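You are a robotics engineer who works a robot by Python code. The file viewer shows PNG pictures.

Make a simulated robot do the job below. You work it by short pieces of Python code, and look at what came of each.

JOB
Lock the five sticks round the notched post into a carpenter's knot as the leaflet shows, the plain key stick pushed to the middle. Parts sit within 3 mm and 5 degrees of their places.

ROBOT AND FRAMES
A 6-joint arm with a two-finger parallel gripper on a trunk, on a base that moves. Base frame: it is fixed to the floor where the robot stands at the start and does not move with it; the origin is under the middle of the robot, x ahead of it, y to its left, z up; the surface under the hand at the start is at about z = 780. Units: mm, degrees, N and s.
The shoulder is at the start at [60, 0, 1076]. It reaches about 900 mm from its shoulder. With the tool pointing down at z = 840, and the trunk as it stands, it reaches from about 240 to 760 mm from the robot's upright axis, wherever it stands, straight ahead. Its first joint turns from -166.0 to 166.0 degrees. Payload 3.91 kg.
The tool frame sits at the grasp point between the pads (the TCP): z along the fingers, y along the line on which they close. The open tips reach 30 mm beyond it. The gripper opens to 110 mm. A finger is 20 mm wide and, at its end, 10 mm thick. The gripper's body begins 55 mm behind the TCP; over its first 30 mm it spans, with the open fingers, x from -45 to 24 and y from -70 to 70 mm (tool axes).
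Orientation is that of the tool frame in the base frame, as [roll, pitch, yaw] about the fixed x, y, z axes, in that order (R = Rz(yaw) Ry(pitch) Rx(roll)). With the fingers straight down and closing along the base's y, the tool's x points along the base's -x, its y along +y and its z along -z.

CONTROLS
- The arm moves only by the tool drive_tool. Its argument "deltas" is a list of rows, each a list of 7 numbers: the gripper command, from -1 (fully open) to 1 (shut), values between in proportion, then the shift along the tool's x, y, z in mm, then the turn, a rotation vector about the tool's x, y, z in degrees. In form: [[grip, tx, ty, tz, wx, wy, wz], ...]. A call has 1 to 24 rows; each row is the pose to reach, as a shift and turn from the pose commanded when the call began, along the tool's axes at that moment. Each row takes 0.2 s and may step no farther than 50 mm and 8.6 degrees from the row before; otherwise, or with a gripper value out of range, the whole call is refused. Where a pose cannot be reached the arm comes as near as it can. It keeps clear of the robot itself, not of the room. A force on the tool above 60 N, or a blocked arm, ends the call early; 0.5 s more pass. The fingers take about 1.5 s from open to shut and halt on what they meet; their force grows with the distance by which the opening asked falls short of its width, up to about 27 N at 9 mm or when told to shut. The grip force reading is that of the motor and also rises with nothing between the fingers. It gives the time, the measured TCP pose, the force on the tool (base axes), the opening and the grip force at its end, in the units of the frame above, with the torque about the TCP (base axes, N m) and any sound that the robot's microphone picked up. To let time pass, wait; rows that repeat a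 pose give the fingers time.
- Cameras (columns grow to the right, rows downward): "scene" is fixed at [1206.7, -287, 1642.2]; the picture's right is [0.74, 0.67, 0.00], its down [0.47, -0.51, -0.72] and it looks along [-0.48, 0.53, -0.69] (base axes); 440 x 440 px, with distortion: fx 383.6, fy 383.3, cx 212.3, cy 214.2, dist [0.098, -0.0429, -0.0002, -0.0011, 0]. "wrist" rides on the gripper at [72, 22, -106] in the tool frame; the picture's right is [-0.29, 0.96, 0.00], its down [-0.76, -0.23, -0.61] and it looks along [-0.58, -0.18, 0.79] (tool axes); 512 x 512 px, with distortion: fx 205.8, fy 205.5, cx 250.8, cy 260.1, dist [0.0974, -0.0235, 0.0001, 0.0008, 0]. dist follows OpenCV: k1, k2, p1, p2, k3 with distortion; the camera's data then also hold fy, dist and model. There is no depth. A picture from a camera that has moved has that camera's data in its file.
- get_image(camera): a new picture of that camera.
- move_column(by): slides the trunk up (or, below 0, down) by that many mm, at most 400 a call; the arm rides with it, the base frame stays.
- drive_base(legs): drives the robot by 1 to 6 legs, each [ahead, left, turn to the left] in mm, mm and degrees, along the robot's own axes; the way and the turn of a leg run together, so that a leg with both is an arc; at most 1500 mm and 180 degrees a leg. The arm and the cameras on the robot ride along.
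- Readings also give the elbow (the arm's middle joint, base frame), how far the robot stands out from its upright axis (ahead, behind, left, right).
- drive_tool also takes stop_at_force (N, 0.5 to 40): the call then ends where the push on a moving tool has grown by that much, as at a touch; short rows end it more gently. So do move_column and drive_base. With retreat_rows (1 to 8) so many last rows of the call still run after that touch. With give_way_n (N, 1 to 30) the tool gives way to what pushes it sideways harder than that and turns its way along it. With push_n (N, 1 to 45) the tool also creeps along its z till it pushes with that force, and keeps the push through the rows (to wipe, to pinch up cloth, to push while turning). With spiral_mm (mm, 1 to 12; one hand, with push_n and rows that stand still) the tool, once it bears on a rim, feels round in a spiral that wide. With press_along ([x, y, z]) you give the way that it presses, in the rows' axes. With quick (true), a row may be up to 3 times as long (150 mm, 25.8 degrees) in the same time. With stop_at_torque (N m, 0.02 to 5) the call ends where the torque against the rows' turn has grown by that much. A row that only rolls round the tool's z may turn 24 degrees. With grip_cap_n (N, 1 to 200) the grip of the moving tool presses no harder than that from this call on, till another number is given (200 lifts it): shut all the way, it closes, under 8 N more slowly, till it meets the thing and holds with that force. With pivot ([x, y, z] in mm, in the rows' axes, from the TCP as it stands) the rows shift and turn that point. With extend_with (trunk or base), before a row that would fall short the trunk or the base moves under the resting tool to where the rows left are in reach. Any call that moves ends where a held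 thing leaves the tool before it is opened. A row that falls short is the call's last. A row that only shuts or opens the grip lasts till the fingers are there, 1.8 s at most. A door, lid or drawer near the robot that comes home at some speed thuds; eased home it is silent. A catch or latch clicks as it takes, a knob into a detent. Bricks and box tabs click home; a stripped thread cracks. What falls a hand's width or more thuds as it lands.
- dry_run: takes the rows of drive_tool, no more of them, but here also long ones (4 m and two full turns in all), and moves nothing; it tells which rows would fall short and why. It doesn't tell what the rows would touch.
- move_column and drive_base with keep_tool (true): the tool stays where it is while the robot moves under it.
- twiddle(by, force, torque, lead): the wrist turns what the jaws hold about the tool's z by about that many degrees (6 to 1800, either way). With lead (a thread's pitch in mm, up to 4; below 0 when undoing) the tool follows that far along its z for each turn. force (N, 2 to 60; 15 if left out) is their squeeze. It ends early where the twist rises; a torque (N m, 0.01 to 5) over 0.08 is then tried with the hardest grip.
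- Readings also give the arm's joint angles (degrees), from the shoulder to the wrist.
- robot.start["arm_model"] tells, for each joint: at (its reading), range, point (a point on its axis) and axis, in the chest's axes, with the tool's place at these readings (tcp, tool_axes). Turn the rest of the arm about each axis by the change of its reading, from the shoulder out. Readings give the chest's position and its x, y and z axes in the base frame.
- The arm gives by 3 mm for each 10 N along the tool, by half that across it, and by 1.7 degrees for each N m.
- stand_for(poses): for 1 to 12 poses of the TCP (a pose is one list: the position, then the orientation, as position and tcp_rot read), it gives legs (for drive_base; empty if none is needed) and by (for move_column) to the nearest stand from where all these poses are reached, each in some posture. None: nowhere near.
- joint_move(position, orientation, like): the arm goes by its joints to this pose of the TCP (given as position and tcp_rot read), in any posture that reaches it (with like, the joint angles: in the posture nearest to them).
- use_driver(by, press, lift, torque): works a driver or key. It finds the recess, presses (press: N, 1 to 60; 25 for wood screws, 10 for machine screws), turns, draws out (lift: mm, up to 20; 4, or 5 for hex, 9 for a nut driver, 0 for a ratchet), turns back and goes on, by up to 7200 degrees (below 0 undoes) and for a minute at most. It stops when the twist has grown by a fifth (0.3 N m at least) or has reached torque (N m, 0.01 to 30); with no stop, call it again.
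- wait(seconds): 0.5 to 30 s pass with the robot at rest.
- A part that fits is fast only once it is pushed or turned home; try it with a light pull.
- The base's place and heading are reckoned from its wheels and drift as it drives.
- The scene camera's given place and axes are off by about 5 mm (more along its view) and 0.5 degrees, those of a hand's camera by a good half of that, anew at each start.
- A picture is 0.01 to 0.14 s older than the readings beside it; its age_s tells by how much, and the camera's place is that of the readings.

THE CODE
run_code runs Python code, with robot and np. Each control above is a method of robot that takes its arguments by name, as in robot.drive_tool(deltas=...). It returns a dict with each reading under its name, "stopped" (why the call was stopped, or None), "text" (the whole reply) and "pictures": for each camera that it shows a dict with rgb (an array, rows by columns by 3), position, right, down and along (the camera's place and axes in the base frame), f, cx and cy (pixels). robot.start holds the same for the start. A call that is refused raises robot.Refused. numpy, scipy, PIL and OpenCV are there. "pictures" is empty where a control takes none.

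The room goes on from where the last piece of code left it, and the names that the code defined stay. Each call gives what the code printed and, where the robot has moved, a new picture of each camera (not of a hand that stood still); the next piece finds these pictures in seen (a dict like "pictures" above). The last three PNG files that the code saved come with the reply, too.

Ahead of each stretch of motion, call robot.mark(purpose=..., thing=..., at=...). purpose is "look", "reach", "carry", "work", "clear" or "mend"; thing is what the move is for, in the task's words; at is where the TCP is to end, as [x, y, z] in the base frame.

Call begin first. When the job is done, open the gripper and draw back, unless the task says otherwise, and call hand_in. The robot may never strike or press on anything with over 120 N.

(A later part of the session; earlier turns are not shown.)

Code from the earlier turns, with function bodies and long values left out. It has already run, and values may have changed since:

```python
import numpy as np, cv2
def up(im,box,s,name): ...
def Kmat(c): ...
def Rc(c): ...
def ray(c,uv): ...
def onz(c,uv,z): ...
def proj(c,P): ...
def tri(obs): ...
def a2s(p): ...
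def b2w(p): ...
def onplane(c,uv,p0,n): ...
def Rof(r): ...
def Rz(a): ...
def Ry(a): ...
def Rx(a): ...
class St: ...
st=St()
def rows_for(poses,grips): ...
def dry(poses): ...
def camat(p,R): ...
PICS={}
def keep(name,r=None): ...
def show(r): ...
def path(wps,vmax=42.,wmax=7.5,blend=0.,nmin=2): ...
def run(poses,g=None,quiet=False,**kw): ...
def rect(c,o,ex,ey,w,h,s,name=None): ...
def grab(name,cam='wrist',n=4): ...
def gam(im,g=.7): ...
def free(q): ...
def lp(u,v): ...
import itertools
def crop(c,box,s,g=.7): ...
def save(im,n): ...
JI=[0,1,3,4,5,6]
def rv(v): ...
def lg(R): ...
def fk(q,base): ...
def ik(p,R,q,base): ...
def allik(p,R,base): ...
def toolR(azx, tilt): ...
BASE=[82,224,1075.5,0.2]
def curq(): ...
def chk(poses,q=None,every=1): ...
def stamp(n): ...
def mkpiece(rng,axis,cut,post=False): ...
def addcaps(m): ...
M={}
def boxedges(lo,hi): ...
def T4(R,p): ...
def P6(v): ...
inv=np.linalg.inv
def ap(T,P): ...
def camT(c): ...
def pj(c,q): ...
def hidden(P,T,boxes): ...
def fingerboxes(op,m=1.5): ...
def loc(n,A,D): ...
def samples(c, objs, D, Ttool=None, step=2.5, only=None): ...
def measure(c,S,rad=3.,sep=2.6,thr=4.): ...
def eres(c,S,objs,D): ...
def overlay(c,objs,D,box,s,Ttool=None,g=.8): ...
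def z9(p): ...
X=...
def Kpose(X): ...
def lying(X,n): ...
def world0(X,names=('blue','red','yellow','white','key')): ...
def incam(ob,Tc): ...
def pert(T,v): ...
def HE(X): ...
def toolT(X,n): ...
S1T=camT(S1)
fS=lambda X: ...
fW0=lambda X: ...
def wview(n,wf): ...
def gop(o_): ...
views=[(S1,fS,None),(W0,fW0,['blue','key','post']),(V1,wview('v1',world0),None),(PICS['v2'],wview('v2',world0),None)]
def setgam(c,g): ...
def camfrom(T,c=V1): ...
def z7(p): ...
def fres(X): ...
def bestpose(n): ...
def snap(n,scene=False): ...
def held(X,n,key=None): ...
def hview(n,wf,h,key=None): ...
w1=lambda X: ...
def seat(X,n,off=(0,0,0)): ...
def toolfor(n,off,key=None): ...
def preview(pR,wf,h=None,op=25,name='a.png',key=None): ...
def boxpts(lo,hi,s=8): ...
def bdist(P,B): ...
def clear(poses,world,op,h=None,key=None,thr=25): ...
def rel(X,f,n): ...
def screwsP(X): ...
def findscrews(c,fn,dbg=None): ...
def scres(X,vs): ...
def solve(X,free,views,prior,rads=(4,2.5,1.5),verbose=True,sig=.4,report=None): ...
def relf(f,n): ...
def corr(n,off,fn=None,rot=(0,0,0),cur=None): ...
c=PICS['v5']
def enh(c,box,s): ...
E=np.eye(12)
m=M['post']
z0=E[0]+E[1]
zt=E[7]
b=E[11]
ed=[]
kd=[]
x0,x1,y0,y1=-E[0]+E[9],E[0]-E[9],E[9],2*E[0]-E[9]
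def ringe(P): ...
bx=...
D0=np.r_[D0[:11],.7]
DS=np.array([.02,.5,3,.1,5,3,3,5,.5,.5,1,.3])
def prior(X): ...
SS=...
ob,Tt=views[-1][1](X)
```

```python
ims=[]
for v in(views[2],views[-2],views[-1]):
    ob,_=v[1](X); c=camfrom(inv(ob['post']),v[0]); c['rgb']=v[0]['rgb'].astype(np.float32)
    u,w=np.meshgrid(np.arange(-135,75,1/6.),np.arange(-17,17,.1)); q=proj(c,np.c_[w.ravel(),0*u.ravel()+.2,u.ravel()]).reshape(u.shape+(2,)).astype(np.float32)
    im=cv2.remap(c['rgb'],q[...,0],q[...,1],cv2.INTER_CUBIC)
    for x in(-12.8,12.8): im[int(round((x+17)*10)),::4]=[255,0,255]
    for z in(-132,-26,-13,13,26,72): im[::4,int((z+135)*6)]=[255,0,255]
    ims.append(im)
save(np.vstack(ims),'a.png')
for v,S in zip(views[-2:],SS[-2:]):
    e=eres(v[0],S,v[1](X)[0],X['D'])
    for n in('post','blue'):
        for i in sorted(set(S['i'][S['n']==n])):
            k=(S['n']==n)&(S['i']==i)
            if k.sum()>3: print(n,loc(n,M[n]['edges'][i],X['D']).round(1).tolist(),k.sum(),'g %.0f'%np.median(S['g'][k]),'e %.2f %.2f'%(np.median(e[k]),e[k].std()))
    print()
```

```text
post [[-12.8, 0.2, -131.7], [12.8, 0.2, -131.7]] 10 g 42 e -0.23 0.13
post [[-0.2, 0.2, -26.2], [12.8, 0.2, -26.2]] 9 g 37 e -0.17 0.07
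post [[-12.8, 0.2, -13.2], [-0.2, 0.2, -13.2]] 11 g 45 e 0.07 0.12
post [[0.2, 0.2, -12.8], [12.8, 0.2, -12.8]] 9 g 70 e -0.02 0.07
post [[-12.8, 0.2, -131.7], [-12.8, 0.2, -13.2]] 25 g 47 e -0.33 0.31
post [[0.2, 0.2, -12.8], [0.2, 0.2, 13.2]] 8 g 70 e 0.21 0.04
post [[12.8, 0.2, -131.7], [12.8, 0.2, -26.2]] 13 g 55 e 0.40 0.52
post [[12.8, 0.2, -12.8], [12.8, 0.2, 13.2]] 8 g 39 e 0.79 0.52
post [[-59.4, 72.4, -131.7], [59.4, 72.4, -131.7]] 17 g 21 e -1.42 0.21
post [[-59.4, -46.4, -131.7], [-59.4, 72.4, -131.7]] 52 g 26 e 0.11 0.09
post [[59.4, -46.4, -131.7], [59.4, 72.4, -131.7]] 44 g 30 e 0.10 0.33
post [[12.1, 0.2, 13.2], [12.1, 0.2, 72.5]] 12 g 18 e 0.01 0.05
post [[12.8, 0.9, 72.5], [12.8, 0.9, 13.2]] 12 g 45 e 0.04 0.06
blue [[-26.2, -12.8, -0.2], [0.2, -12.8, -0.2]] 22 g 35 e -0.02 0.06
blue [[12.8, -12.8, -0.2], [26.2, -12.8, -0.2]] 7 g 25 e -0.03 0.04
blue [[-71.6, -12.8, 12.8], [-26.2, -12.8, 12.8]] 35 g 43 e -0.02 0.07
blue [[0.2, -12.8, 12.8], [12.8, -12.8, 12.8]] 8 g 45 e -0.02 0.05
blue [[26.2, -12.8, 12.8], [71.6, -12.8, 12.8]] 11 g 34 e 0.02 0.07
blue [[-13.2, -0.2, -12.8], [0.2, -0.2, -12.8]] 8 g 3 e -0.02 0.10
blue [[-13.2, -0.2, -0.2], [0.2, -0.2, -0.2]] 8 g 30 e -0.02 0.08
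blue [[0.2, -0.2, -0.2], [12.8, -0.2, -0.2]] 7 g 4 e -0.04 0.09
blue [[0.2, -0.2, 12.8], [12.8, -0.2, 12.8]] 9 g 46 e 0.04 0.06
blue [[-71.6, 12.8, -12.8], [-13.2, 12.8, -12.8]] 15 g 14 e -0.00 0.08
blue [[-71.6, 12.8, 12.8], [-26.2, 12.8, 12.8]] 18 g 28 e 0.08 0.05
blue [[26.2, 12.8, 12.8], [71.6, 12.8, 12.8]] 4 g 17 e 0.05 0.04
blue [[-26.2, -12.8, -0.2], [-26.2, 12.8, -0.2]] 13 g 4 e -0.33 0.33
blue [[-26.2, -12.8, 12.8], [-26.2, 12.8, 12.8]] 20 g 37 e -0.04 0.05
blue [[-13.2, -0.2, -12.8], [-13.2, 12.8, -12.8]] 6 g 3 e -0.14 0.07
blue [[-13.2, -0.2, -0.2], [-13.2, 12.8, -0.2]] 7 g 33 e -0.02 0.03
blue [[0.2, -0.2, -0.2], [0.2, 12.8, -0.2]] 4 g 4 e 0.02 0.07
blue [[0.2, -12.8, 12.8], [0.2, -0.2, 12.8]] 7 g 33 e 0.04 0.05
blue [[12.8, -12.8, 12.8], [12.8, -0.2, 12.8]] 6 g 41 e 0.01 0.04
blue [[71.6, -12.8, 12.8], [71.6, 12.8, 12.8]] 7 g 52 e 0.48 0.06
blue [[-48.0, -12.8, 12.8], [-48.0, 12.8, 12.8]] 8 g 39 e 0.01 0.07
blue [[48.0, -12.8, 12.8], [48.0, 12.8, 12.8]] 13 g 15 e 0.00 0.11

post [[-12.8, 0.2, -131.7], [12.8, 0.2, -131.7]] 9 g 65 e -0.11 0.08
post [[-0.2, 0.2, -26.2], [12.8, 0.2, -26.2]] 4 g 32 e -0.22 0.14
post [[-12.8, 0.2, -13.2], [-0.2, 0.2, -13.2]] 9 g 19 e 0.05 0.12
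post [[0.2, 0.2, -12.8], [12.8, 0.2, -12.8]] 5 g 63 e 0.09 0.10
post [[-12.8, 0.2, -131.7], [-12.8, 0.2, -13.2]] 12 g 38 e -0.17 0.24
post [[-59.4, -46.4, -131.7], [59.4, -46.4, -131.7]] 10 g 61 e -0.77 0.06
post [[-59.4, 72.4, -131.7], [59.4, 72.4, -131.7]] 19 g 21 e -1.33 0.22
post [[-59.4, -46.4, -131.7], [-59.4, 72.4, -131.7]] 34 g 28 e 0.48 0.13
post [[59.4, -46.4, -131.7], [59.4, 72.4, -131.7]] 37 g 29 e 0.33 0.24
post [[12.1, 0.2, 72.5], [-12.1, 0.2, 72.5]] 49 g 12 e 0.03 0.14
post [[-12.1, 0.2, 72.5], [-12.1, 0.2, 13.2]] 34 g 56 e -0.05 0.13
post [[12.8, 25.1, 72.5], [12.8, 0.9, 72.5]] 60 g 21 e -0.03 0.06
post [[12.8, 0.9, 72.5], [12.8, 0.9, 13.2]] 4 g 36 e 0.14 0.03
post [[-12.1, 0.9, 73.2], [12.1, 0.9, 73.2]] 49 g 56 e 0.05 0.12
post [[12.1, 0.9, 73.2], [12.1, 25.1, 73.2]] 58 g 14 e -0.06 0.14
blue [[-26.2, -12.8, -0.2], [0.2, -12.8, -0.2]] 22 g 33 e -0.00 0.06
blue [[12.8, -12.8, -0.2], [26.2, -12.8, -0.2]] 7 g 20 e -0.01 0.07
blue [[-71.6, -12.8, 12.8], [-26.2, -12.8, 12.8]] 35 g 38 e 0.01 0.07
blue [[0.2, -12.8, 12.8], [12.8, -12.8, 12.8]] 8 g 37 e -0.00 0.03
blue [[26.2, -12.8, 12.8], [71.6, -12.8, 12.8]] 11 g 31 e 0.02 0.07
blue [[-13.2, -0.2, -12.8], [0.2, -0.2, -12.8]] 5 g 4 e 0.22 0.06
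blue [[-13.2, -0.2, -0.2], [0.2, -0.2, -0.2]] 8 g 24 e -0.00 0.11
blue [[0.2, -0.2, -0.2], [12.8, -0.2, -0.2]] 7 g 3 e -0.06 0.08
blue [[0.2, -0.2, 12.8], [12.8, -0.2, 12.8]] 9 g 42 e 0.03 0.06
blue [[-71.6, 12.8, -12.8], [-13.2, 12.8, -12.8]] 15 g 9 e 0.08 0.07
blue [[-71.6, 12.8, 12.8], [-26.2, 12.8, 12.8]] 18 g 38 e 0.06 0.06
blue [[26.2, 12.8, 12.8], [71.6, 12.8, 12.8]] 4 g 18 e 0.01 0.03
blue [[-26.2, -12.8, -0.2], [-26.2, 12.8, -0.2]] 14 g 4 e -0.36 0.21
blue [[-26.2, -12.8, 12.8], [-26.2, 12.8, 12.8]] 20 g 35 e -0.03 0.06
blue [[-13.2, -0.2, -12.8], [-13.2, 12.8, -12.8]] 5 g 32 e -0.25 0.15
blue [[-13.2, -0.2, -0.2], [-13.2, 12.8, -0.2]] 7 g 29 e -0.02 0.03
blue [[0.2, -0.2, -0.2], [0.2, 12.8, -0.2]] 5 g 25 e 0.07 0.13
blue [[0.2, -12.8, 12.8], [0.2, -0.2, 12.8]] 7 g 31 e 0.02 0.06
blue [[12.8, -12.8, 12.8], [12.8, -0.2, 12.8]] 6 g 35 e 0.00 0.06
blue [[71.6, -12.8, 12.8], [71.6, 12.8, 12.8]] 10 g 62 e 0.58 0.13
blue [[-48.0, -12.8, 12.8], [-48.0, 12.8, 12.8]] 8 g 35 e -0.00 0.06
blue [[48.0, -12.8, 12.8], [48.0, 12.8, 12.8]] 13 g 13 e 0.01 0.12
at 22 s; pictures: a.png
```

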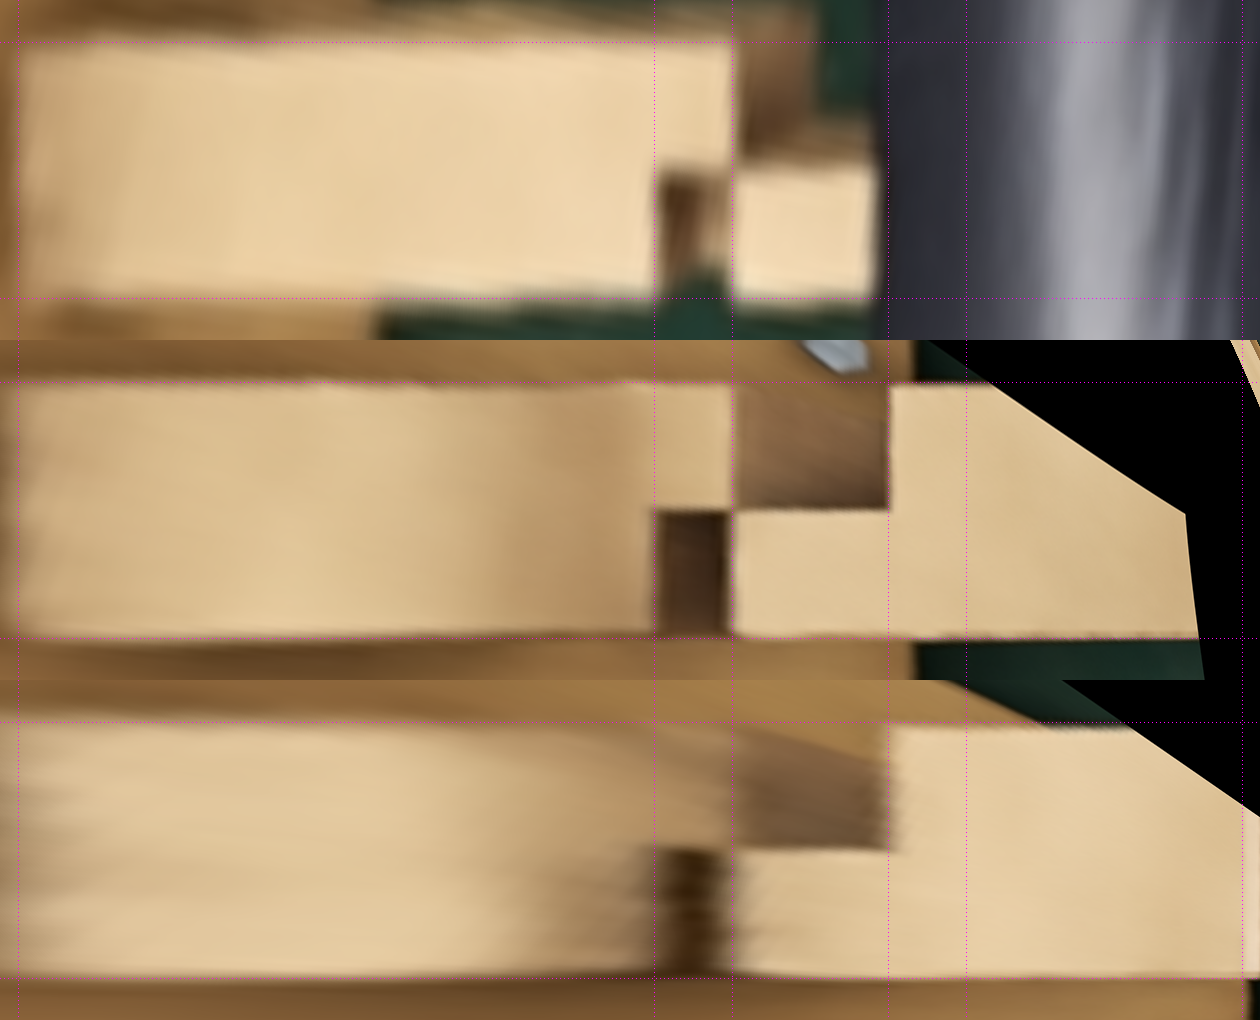

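```python
for m in M.values():
    for k in('edges','boxes'):
        if m[k].shape[-1]==12: m[k]=np.concatenate([m[k],np.zeros(m[k].shape[:-1]+(1,))],-1)
E=np.eye(13); U=E[0]; cl_,cd,co=E[1],E[8],E[9]; b=E[11]; zt=E[7]
x0,x1,y0,y1=-U+co,U-co,co,2*U-co
ed=[];kd=[];bx=[]
def seg(a,b_,k=1): ed.append(np.array([a,b_]));kd.append(k)
def bev(x0,x1,y0,y1,z0,z1,b,top=True,k=1,za=None,zb=None):
    za=z0 if za is None else za; zb=(z1-b) if zb is None else zb
    for x,y in[(x0+b,y0),(x1-b,y0),(x0+b,y1),(x1-b,y1),(x0,y0+b),(x0,y1-b),(x1,y0+b),(x1,y1-b)]: seg([x,y,za],[x,y,zb],k)
    if top:
        for y,s in((y0,1),(y1,-1)): seg([x0+b,y,z1-b],[x1-b,y,z1-b],k);seg([x0+b,y+s*b,z1],[x1-b,y+s*b,z1],k)
        for x,s in((x0,1),(x1,-1)): seg([x,y0+b,z1-b],[x,y1-b,z1-b],k);seg([x+s*b,y0+b,z1],[x+s*b,y1-b,z1],k)
    t=b if top else 0*b
    bx.extend([np.array([[x0+b,y0,z0],[x1-b,y1,z1-t]]),np.array([[x0,y0+b,z0],[x1,y1-b,z1-t]]),np.array([[x0+b,y0+b,z0],[x1-b,y1-b,z1]])])
bev(x0,x1,y0,y1,U+cl_,zt,b,za=2*U)
bev(x0,x1,y0,y1,-E[4],-2*U-cl_,b,top=False,zb=-3.3*U)
bev(-E[5],E[5],U-E[5],U+E[5],-E[4]-E[6],-E[4],E[12],k=3)
bx+=[np.array([[x0,y0,-2*U-cl_],[-cd,y1,-U-cl_]]),np.array([[-cd,U+cd,-2*U-cl_],[x1,y1,-U+cl_]]),np.array([[cd,y0,-U+cl_],[x1,y1,U+cl_]])]
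zl,zm0,zm1,zu=-2*U-cl_,-U-cl_,-U+cl_,U+cl_
for y in(y0,y1):
    seg([x0,y,zu],[cd,y,zu]);seg([x0,y,zm0],[-cd,y,zm0]);seg([cd,y,zm1],[cd,y,zu]);seg([x0,y,-E[4]],[x1,y,-E[4]],3)
seg([x0,y0,zu],[x0,y1,zu]);seg([x0,y0,zm0],[x0,y1,zm0])
seg([-cd,y0,zl],[x1,y0,zl]);seg([cd,y0,zm1],[x1,y0,zm1]);seg([-cd,y0,zl],[-cd,y0,zm0])
seg([x1,y0,zl],[x1,U+cd,zl]);seg([x1,y0,zm1],[x1,U+cd,zm1]);seg([x1,U+cd,zl],[x1,U+cd,zm1])
M['post'].update(edges=np.array(ed),kinds=np.array(kd),boxes=np.array(bx))
D0=np.array([13,.2,72,48,132,60,18,72,.2,.2,.25,.7,2]);DS=np.array([.02,.5,3,.1,5,3,3,5,.5,.5,1,.3,1]); X['D']=np.r_[X['D'][:12],2.];X['D'][5]=60
def sview(n,wf,h=None,key=None):
    def f(X):
        Tc=pert(S1T,X['cs']); w=wf(X); Tt=toolT(X,n)
        if h: w[h]=Tt@held(X,h,key)
        return incam(w,Tc),inv(Tc)@Tt
    return f
rep={'blue4':relf(views[-2][1],'blue'),'blue':relf(views[-1][1],'blue')}
SS=solve(X,list(X),views,prior,rads=(2,1.5,1.2),verbose=['D','he','K','g_blue','d_v4','d_v5','tz','sc'],report=rep)
ob,Tt=views[-2][1](X); save(overlay(views[-2][0],ob,X['D'],(235,0,512,200),5,Tt),'a.png')
save(np.hstack([overlay(PICS[n+'s'],*sview(n,w1,'blue')(X)[:1],X['D'],(108,185,178,255),10,sview(n,w1,'blue')(X)[1]) for n in('v4','v5')]),'b.png')
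```

```text
fit [(157, 0.12), (92, 0.11), (462, 0.07), (478, 0.07), (525, 0.07), (431, 0.06), (659, 0.07)] screws [-0.21 -0.11  0.03  0.17 -0.34  0.21  0.09 -0.21 -0.11 -0.16]
  D [ 13.     0.2   71.58  47.97 131.37  59.02  18.91  72.25   0.21   0.19   0.28   0.71   2.11] +- [0.02 0.02 0.27 0.06 0.55 1.23 0.53 0.26 0.02 0.02 0.06 0.01 0.95]
  K [636.51 147.91  11.8 ] +- [0.44 0.44 0.14]
  tz [780.54] +- [0.88]
  he [-4.03 -0.76 -0.48  0.08 -0.16 -0.22] +- [0.42 0.28 0.85 0.05 0.06 0.13]
  g_blue [ 0.07  0.89  0.09 -0.13  0.1   0.08] +- [0.33 0.23 0.86 0.1  0.12 0.14]
  d_v4 [-0.12 -0.16 -0.27 -0.05  0.11  0.01] +- [0.42 0.39 0.37 0.06 0.06 0.06]
  sc [45.04  0.87] +- [0.1  0.42]
  d_v5 [ 0.39 -0.1  -0.16  0.02 -0.07 -0.02] +- [0.42 0.39 0.36 0.06 0.06 0.06]
 REL blue4 [ -1.18 -73.27  -0.19  -0.1    0.17  -0.33] +- [0.08 0.16 0.28 0.1  0.1  0.06]
 REL blue [  0.72 -39.58  -1.71  -0.19   0.13   0.12] +- [0.06 0.07 0.26 0.09 0.11 0.05]
Traceback (most recent call last):
  File "code31", line 38, in <module>
    save(np.hstack([overlay(PICS[n+'s'],*sview(n,w1,'blue')(X)[:1],X['D'],(108,185,178,255),10,sview(n,w1,'blue')(X)[1]) for n in('v4','v5')]),'b.png')
                            ~~~~^^^^^^^
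KeyError: 'v5s'
at 22 s; pictures: a.png
```

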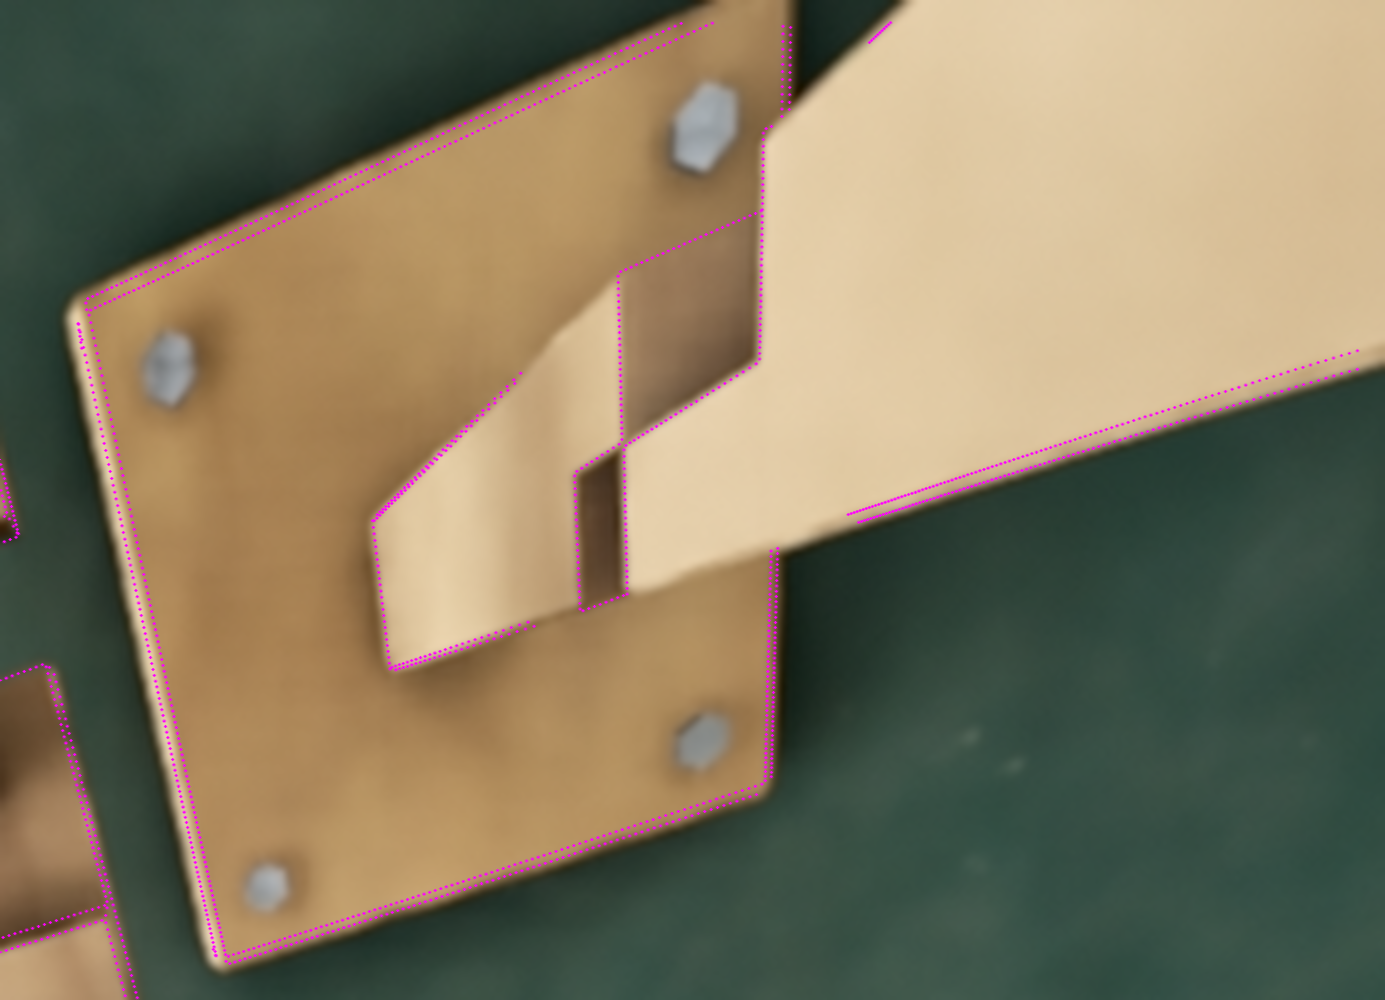

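```python
m=M['post']; k=~((np.abs(m['edges'][:,:,:,5]).sum((1,2))>0)&(np.abs(m['edges'][:,:,2,12]).sum(1)<2))
m['edges']=m['edges'][k];m['kinds']=m['kinds'][k]; m['kinds'][np.abs(m['edges'][:,:,:,5]).sum((1,2))>0]=5
X['D'][5]=60;DS[7]=.05;DS[5]=.2;DS[0]=.005;DS[3]=.03
prior1=prior
def prior(X): return prior1(X)+[(X['sc'][:1]-45)/.04]
SS=solve(X,list(X),views,prior,rads=(2,1.2),verbose=['D','he','K','g_blue','d_v4','d_v5','tz','sc'],report=rep)
r=run(path([corr('blue',(0,-15.3,0))],vmax=10)); snap('v6',True)
views.append((PICS['v6'],hview('v6',w1,'blue'),None))
SS=solve(X,['d_v6'],views[-1:],prior,rads=(6,3,1.5),report={'blue':relf(views[-1][1],'blue')})
ob,Tt=views[-1][1](X); save(overlay(views[-1][0],ob,X['D'],(130,0,450,270),4,Tt),'a.png')
```

```text
fit [(202, 0.12), (110, 0.13), (512, 0.08), (480, 0.07), (526, 0.07), (595, 0.09), (758, 0.08)] screws [-0.24 -0.09 -0.01  0.17 -0.36  0.22  0.08 -0.22 -0.14 -0.2 ]
  D [ 13.     0.2   71.6   47.99 131.44  59.95  19.    72.01   0.21   0.19   0.28   0.71   3.  ] +- [0.   0.02 0.26 0.03 0.48 0.14 0.47 0.05 0.02 0.01 0.06 0.01 0.59]
  K [636.44 147.9   11.81] +- [0.41 0.44 0.14]
  tz [780.49] +- [0.86]
  he [-4.04 -0.8  -0.46  0.07 -0.17 -0.23] +- [0.42 0.27 0.84 0.05 0.06 0.13]
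  g_blue [ 0.08  0.86  0.01 -0.12  0.09  0.09] +- [0.33 0.23 0.86 0.1  0.11 0.13]
  d_v4 [-0.11 -0.15 -0.31 -0.05  0.12  0.02] +- [0.42 0.39 0.36 0.06 0.06 0.06]
  sc [45.01  1.01] +- [0.04 0.4 ]
  d_v5 [ 0.36 -0.11 -0.23  0.02 -0.08 -0.  ] +- [0.41 0.39 0.35 0.06 0.06 0.06]
 REL blue4 [ -1.19 -73.22  -0.4   -0.09   0.16  -0.34] +- [0.08 0.1  0.21 0.1  0.1  0.06]
 REL blue [  0.73 -39.57  -1.96  -0.17   0.11   0.12] +- [0.06 0.05 0.13 0.09 0.1  0.05]
{'stopped': None, 't': 23.3, 'position': [632.8, 86.6, 941.7], 'tcp_rot': [179.9, -9.7, 101.1], 'contact_force': [0.2, 1.1, -0.8], 'ft_torque': [-0.03, 0.02, 0.03], 'opening': 25.0, 'grip_force': 27.2, 'joint angles': [19.4, 48.0, 0.0, 72.8, 9.4, 64.3, 55.2], 'trunk travel left (down, up)': [-516.0, 74.0]}
  > joints allow a turn about the tool's z of: [110.0, -220.0]
err [-0.11 -0.66  1.44] [-0.05  0.08 -0.32]
fit [(455, 0.07)] screws []
  d_v6 [-0.34 -0.04 -0.42 -0.05  0.11  0.08] +- [0.06 0.04 0.09 0.04 0.02 0.04]
 REL blue [  0.33 -16.52  -0.33  -0.2   -0.4   -0.39] +- [0.05 0.04 0.08 0.02 0.04 0.04]
at 23 s; pictures: scene, wrist, a.png
```

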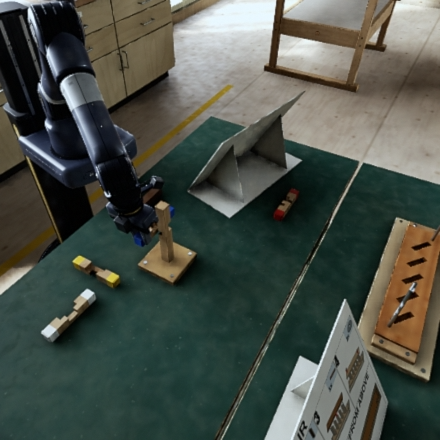

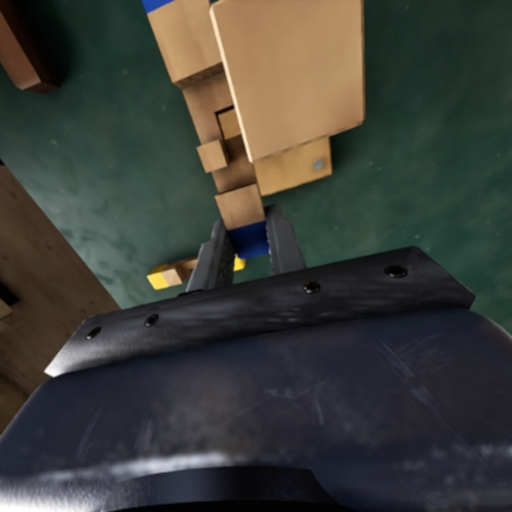

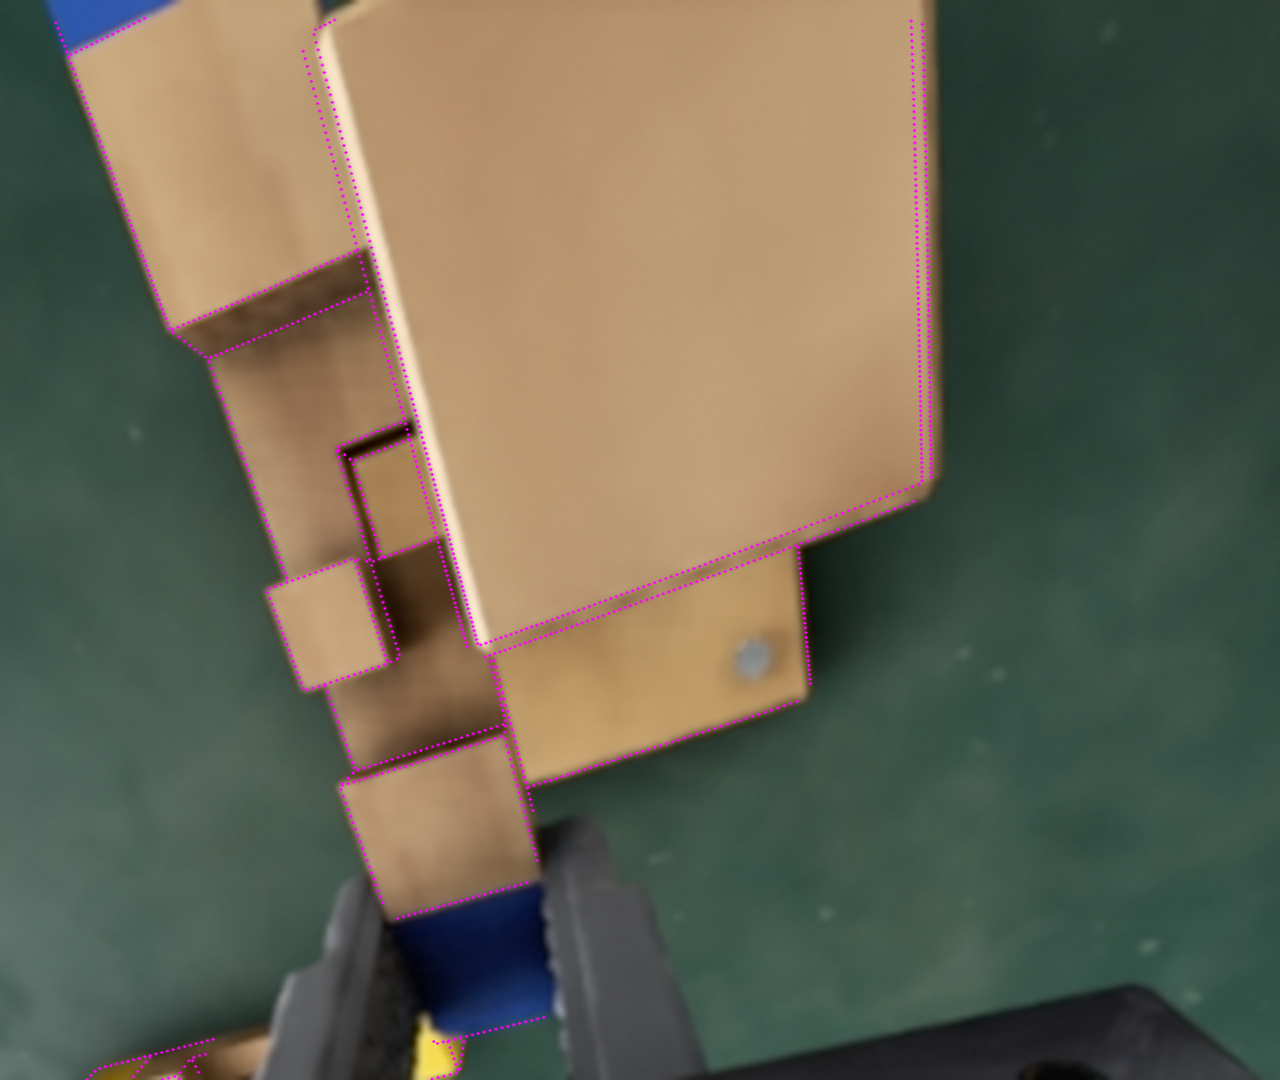

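```python
X['d_v6'][:3]+=.65*Kpose(X)[:3,1]
findscrews(*views[-1][:2],'v6')
SS=solve(X,['d_v6'],views[-1:],prior,rads=(2,1.5,1.2),report={'blue':relf(views[-1][1],'blue')})
SS=solve(X,list(X),views,prior,rads=(1.2,),verbose=['D','he','K','g_blue','d_v4','d_v5','d_v6','tz','sc'],report={'blue':relf(views[-1][1],'blue')})
ob,Tt=views[-1][1](X); save(overlay(views[-1][0],ob,X['D'],(130,0,450,270),4,Tt),'a.png')
def track(ns,h,key=None):
    Ki=inv(Kpose(X))
    for n in ns:
        c=PICS[n]; A=Ki@T4(c['cR'],c['cp'])@held(X,h,key); B=Ki@toolT(X,n)@held(X,h,key)
        qc,_=ik(c['cp'],c['cR'],np.array(c['r']['joint angles'])[JI],BASE)
        print(n,'cmd',A[:3,3]-M[h]['cen']*13,lg(A[:3,:3]),'act-cmd',B[:3,3]-A[:3,3],lg(B[:3,:3]@A[:3,:3].T),'dq',np.array(c['r']['joint angles'])[JI]-qc)
track(['v4','v5','v6'],'blue')
```

```text
v6 3 [  44.84   58.45 -130.43] 62.01916358326489
fit [(448, 0.08)] screws [-0.05  0.12]
  d_v6 [-0.3   0.01  0.04 -0.05  0.07  0.05] +- [0.06 0.03 0.08 0.03 0.02 0.04]
 REL blue [  0.3  -16.42   0.13  -0.16  -0.4   -0.42] +- [0.04 0.04 0.08 0.02 0.03 0.04]
fit [(202, 0.12), (111, 0.13), (512, 0.08), (476, 0.06), (524, 0.07), (591, 0.09), (755, 0.08), (448, 0.08)] screws [-0.13 -0.21 -0.04  0.11]
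  D [ 13.     0.19  71.6   47.99 131.43  59.94  18.98  72.01   0.21   0.19   0.28   0.71   3.02] +- [0.   0.01 0.26 0.02 0.47 0.14 0.46 0.05 0.02 0.01 0.05 0.01 0.59]
  K [636.52 147.86  11.81] +- [0.37 0.41 0.14]
  tz [780.44] +- [0.85]
  he [-4.08 -0.77 -0.39  0.08 -0.17 -0.22] +- [0.4  0.26 0.83 0.05 0.05 0.13]
  g_blue [ 0.12  0.86 -0.06 -0.1   0.07  0.09] +- [0.31 0.22 0.85 0.09 0.1  0.13]
  d_v4 [-0.04 -0.15 -0.32 -0.04  0.1   0.01] +- [0.36 0.34 0.33 0.05 0.06 0.06]
  sc [45.01  1.01] +- [0.04 0.39]
  d_v5 [ 0.43 -0.11 -0.24  0.02 -0.1  -0.01] +- [0.35 0.34 0.32 0.05 0.05 0.05]
  d_v6 [-0.23  0.    0.03 -0.04  0.05  0.04] +- [0.35 0.35 0.31 0.06 0.05 0.05]
 REL blue [  0.3  -16.42   0.13  -0.13  -0.41  -0.42] +- [0.06 0.05 0.12 0.08 0.09 0.06]
v4 cmd [ -0.54 -74.07  -1.06] [-0.02 -0.09 -0.42] act-cmd [-0.65  0.86  0.66] [-0.04  0.23  0.08] dq [ 0.23 -0.06  0.    0.28  0.12 -0.38]
v5 cmd [  0.64 -39.77  -3.15] [-0.16 -0.28 -0.08] act-cmd [0.1  0.2  1.19] [0.03 0.38 0.2 ] dq [ 0.36 -0.04 -0.03  0.3   0.33 -0.54]
v6 cmd [ -0.1  -15.49  -1.19] [ 0.01 -0.39 -0.2 ] act-cmd [ 0.4  -0.93  1.32] [-0.13 -0.02 -0.22] dq [ 0.33 -0.37  0.41  0.03 -0.02 -0.06]
at 23 s; pictures: a.png
```

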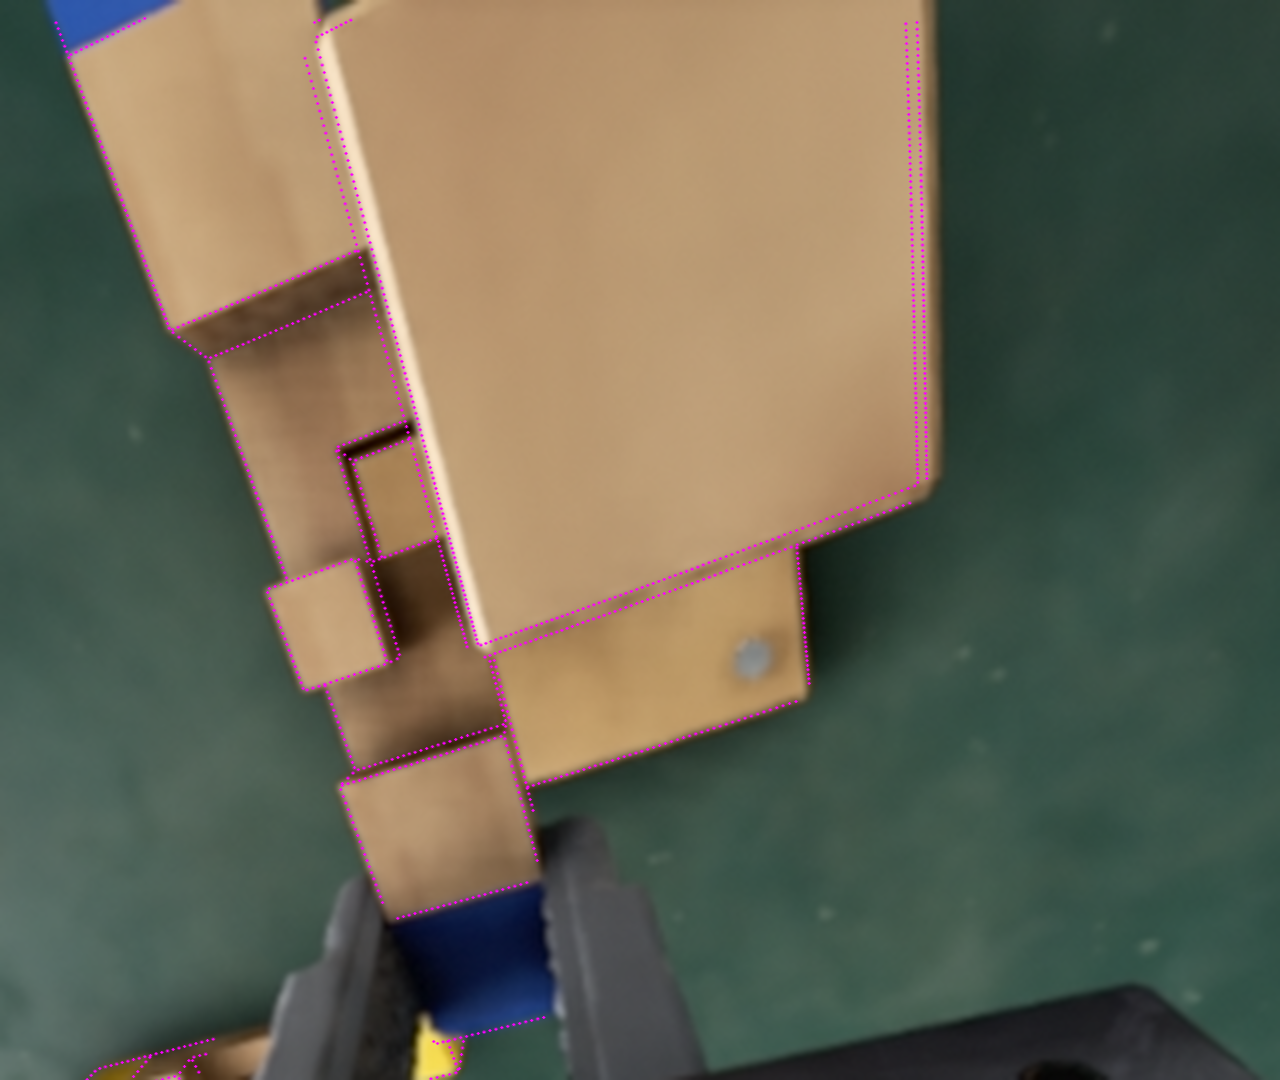

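```python
X['d_v6'][:3]-=.7*Kpose(X)[:3,1]
SS=solve(X,['d_v6'],views[-1:],prior,rads=(2,1.5,1.2),report={'blue':relf(views[-1][1],'blue')})
SS=solve(X,list(X),views,prior,rads=(1.2,),verbose=['D','he','K','g_blue','d_v4','d_v5','d_v6','tz','sc'],report={'blue':relf(views[-1][1],'blue')})
ob,Tt=views[-1][1](X); save(overlay(views[-1][0],ob,X['D'],(130,0,450,270),4,Tt),'a.png')
track(['v4','v5','v6'],'blue')
```

```text
fit [(491, 0.07)] screws [0.11 0.04]
  d_v6 [-0.7  -0.12  0.03 -0.02 -0.07  0.08] +- [0.05 0.03 0.09 0.03 0.02 0.03]
 REL blue [  0.32 -16.9    0.12  -0.    -0.42  -0.39] +- [0.04 0.04 0.08 0.02 0.03 0.03]
fit [(202, 0.12), (112, 0.13), (513, 0.08), (478, 0.06), (529, 0.07), (596, 0.09), (762, 0.08), (491, 0.06)] screws [-0.15 -0.21  0.08  0.05]
  D [ 13.     0.19  71.59  47.99 131.45  59.94  19.02  72.01   0.21   0.19   0.29   0.71   3.02] +- [0.   0.01 0.26 0.02 0.47 0.14 0.46 0.05 0.02 0.01 0.05 0.01 0.59]
  K [636.6  147.88  11.81] +- [0.38 0.41 0.14]
  tz [780.38] +- [0.85]
  he [-4.09 -0.89 -0.37  0.06 -0.18 -0.24] +- [0.4  0.26 0.83 0.05 0.05 0.13]
  g_blue [ 0.15  0.81 -0.09 -0.07  0.06  0.11] +- [0.31 0.22 0.85 0.09 0.1  0.13]
  d_v4 [ 0.08 -0.1  -0.3  -0.04  0.13  0.  ] +- [0.36 0.34 0.33 0.05 0.06 0.06]
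  sc [45.    1.01] +- [0.04 0.39]
  d_v5 [ 0.55 -0.06 -0.21  0.02 -0.07 -0.02] +- [0.35 0.34 0.32 0.05 0.05 0.05]
  d_v6 [-0.57 -0.06  0.04 -0.02 -0.04  0.07] +- [0.35 0.35 0.31 0.06 0.05 0.05]
 REL blue [  0.33 -16.89   0.12  -0.    -0.42  -0.38] +- [0.06 0.05 0.12 0.08 0.09 0.05]
v4 cmd [ -0.51 -74.2   -1.09] [ 0.01 -0.09 -0.41] act-cmd [-0.67  0.98  0.69] [-0.06  0.24  0.07] dq [ 0.23 -0.06  0.    0.28  0.12 -0.38]
v5 cmd [  0.67 -39.89  -3.18] [-0.13 -0.29 -0.06] act-cmd [0.07 0.32 1.22] [0.   0.38 0.19] dq [ 0.36 -0.04 -0.03  0.3   0.33 -0.54]
v6 cmd [ -0.06 -15.62  -1.22] [ 0.03 -0.4  -0.19] act-cmd [ 0.39 -1.27  1.33] [-0.03 -0.02 -0.19] dq [ 0.33 -0.37  0.41  0.03 -0.02 -0.06]
at 23 s; pictures: a.png
```

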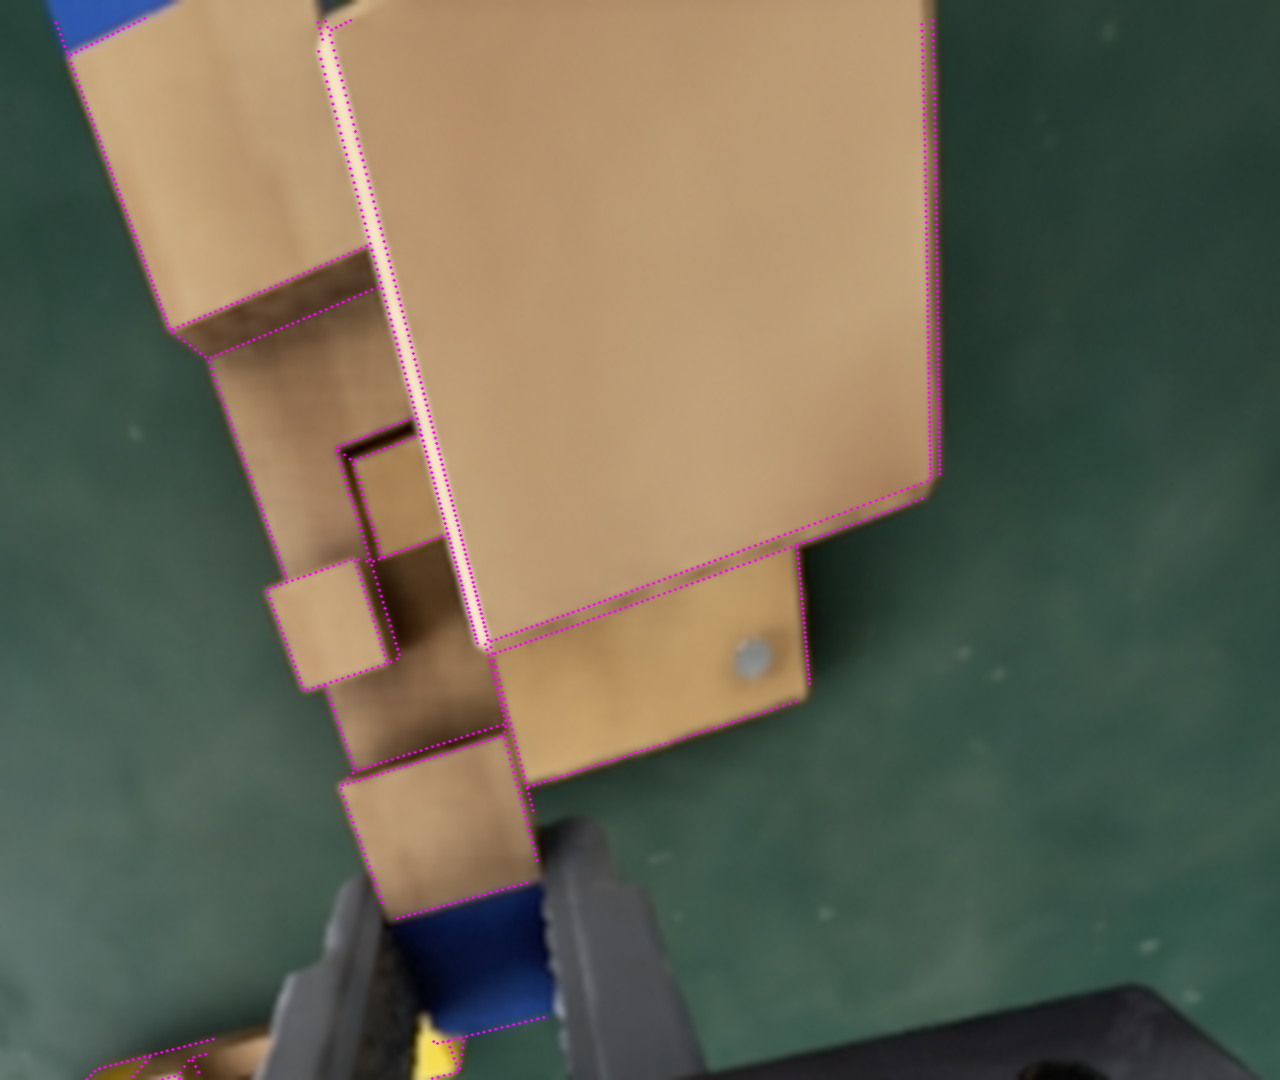

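```python
def shift(d): return st.p+Kpose(X)[:3,:3]@np.array(d,float),st.R
NV=[6]
def look(h,wf,key=None,extra=(),box=(130,0,450,270),guess=None,scene=False):
    prev='v%d'%NV[0]; NV[0]+=1; n='v%d'%NV[0]; snap(n,scene)
    f=hview(n,wf,h,key) if h else wview(n,wf); v=(PICS[n],f,None); views.append(v); c=PICS[n]
    # coarse search on edge strength, to avoid locking on a neighbouring line
    im=255*(c['rgb']/255.)**1.5; gx=np.stack([cv2.Sobel(im[...,k],cv2.CV_32F,1,0)/8 for k in range(3)],-1); gy=np.stack([cv2.Sobel(im[...,k],cv2.CV_32F,0,1)/8 for k in range(3)],-1)
    ob,Tt=f(X); S=samples(c,ob,X['D'],Tt); k=S['n']!=h; P=S['P'][k]; nr=S['nr'][k].astype(np.float32); Rw=(toolT(X,n)@HE(X))[:3,:3]
    best=(-1,None)
    for d in itertools.product(np.arange(-1.8,1.81,.2),np.arange(-1.8,1.81,.2),np.arange(-1.5,1.51,.5)):
        q=pj(c,P-Rw.T@np.array(d)).astype(np.float32)[None]
        g=cv2.remap(gx,q,None,cv2.INTER_LINEAR)[0]*nr[:,:1]+cv2.remap(gy,q,None,cv2.INTER_LINEAR)[0]*nr[:,1:]
        s=np.sqrt(np.linalg.norm(g,axis=1)).sum()
        if s>best[0]: best=(s,d)
    X['d_'+n][:3]=best[1]
    fr=['d_'+n]+([key or 'g_'+h] if h else [])+list(extra)
    solve(X,fr,[v],prior,rads=(3,2),verbose=False); findscrews(c,f)
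    rp={k[2:]:relf(f,k[2:]) for k in extra if k.startswith('k_')}
    if h: rp[h]=relf(f,h)
    solve(X,fr,[v],prior,rads=(1.5,1.2),report=rp)
    ob,Tt=f(X); save(overlay(c,ob,X['D'],box,1280/(box[2]-box[0]),Tt),'a.png')
    K=Kpose(X)[:3,:3]; print(n,'F(knot)',K.T@st.last['contact_force'],'M',K.T@st.last['ft_torque'])
    return n
CAL=list(views)
X['g_b']=X['g_blue'].copy()
r=run([shift((-.3,2.5,-.05)),shift((-.3,4.3,-.05)),shift((-.3,5.8,-.05))])
n=look('blue',w1,'g_b'); track([n],'blue','g_b')
```

```text
{'stopped': None, 't': 24.1, 'position': [636.8, 88.0, 941.7], 'tcp_rot': [-179.8, -9.7, 101.6], 'contact_force': [-4.6, -4.2, 0.0], 'ft_torque': [-0.09, 0.1, 0.24], 'opening': 25.0, 'grip_force': 27.3, 'joint angles': [19.0, 48.7, 0.0, 71.5, 9.2, 65.1, 55.5], 'trunk travel left (down, up)': [-516.0, 74.0]}
  > joints allow a turn about the tool's z of: [110.0, -220.0]
err [-1.73 -0.74  1.49] [-0.11  0.37  0.23]
fit [(429, 0.07)] screws [-0.16  0.01]
  d_v7 [-0.68 -0.31  0.31  0.03 -0.12 -0.13] +- [0.05 0.03 0.04 0.03 0.02 0.03]
  g_b [ 0.14  0.8  -0.13 -0.08  0.11  0.1 ] +- [0.04 0.05 0.13 0.22 0.19 0.06]
 REL blue [ -0.11 -12.65   0.41  -0.19  -0.33  -0.17] +- [0.06 0.06 0.13 0.22 0.19 0.07]
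v7 F(knot) [ 3.17 -5.36  0.  ] M [-0.12 -0.07  0.24]
v7 cmd [-0.37 -9.83 -1.3 ] [ 0.03 -0.35 -0.2 ] act-cmd [ 0.26 -2.82  1.71] [-0.22  0.02  0.03] dq [ 0.27 -0.3   0.31 -0.16  0.27 -0.19]
at 24 s; pictures: scene, wrist, a.png
```

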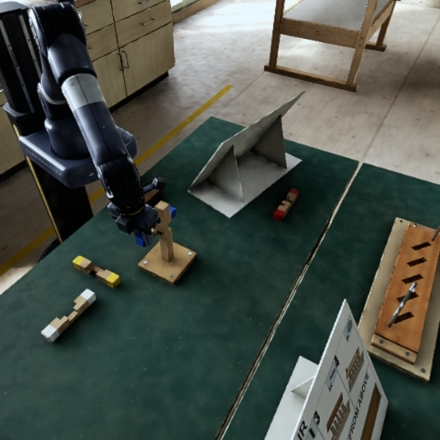

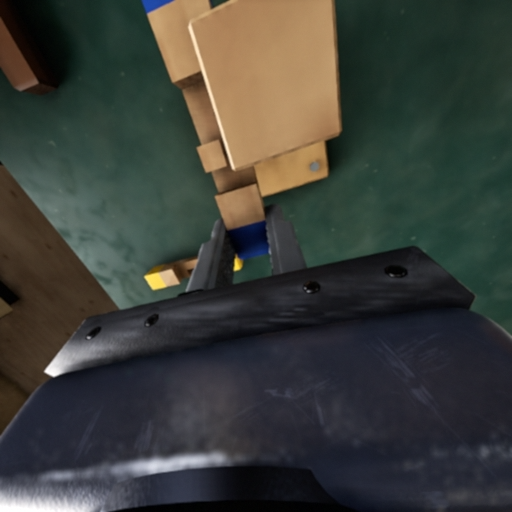

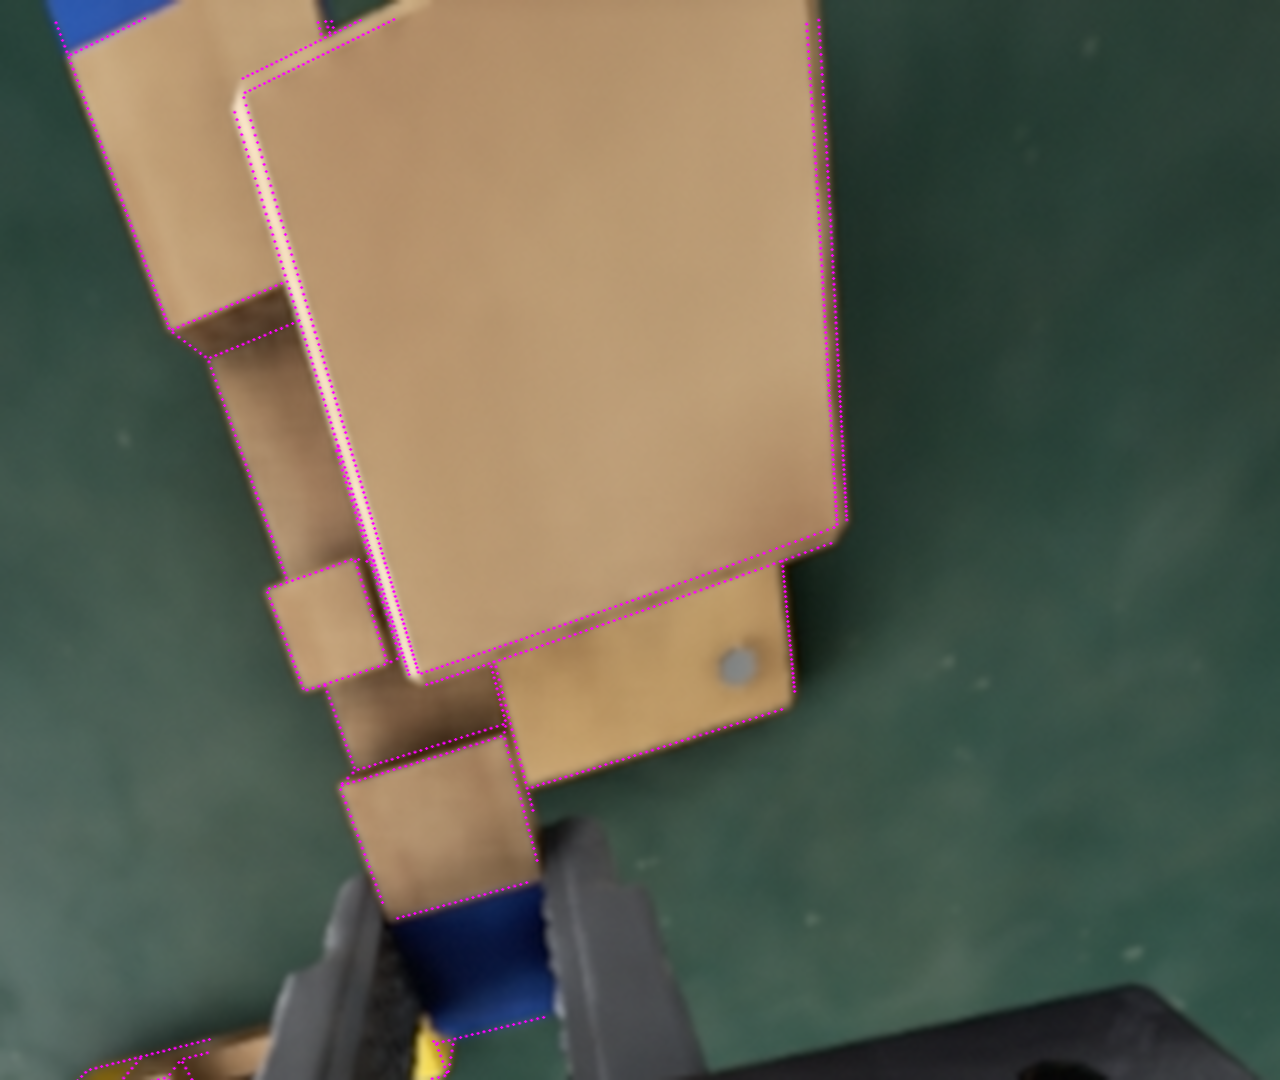

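```python
r=run([shift((.05,-1.,-.25)),shift((.1,-1.,-.6)),shift((.1,-.3,-.6))])
n=look('blue',w1,'g_b'); track([n],'blue','g_b')
```

```text
{'stopped': None, 't': 25.1, 'position': [636.6, 87.8, 941.2], 'tcp_rot': [180.0, -9.6, 101.3], 'contact_force': [0.1, -0.1, -0.5], 'ft_torque': [-0.05, 0.0, 0.04], 'opening': 25.0, 'grip_force': 26.5, 'joint angles': [19.0, 48.6, 0.0, 71.8, 9.3, 64.7, 55.6], 'trunk travel left (down, up)': [-516.0, 74.0]}
  > joints allow a turn about the tool's z of: [110.0, -220.0]
err [-1.65 -0.78  1.59] [-0.16  0.16 -0.1 ]
fit [(424, 0.07)] screws [-0.12 -0.01]
  d_v8 [-0.32 -0.52  0.45  0.04 -0.02  0.1 ] +- [0.05 0.03 0.04 0.03 0.02 0.04]
  g_b [ 0.14  0.81 -0.13 -0.03  0.13  0.09] +- [0.04 0.05 0.13 0.22 0.19 0.06]
 REL blue [ -0.52 -12.52  -0.23  -0.06  -0.37  -0.21] +- [0.06 0.06 0.13 0.22 0.19 0.07]
v8 F(knot) [ 0.12  0.08 -0.5 ] M [-0.01 -0.05  0.04]
v8 cmd [ -0.27 -10.11  -1.9 ] [ 0.08 -0.34 -0.21] act-cmd [-0.25 -2.41  1.67] [-0.14 -0.03 -0.  ] dq [ 0.25 -0.43  0.54 -0.06 -0.04 -0.05]
at 25 s; pictures: scene, wrist, a.png
```

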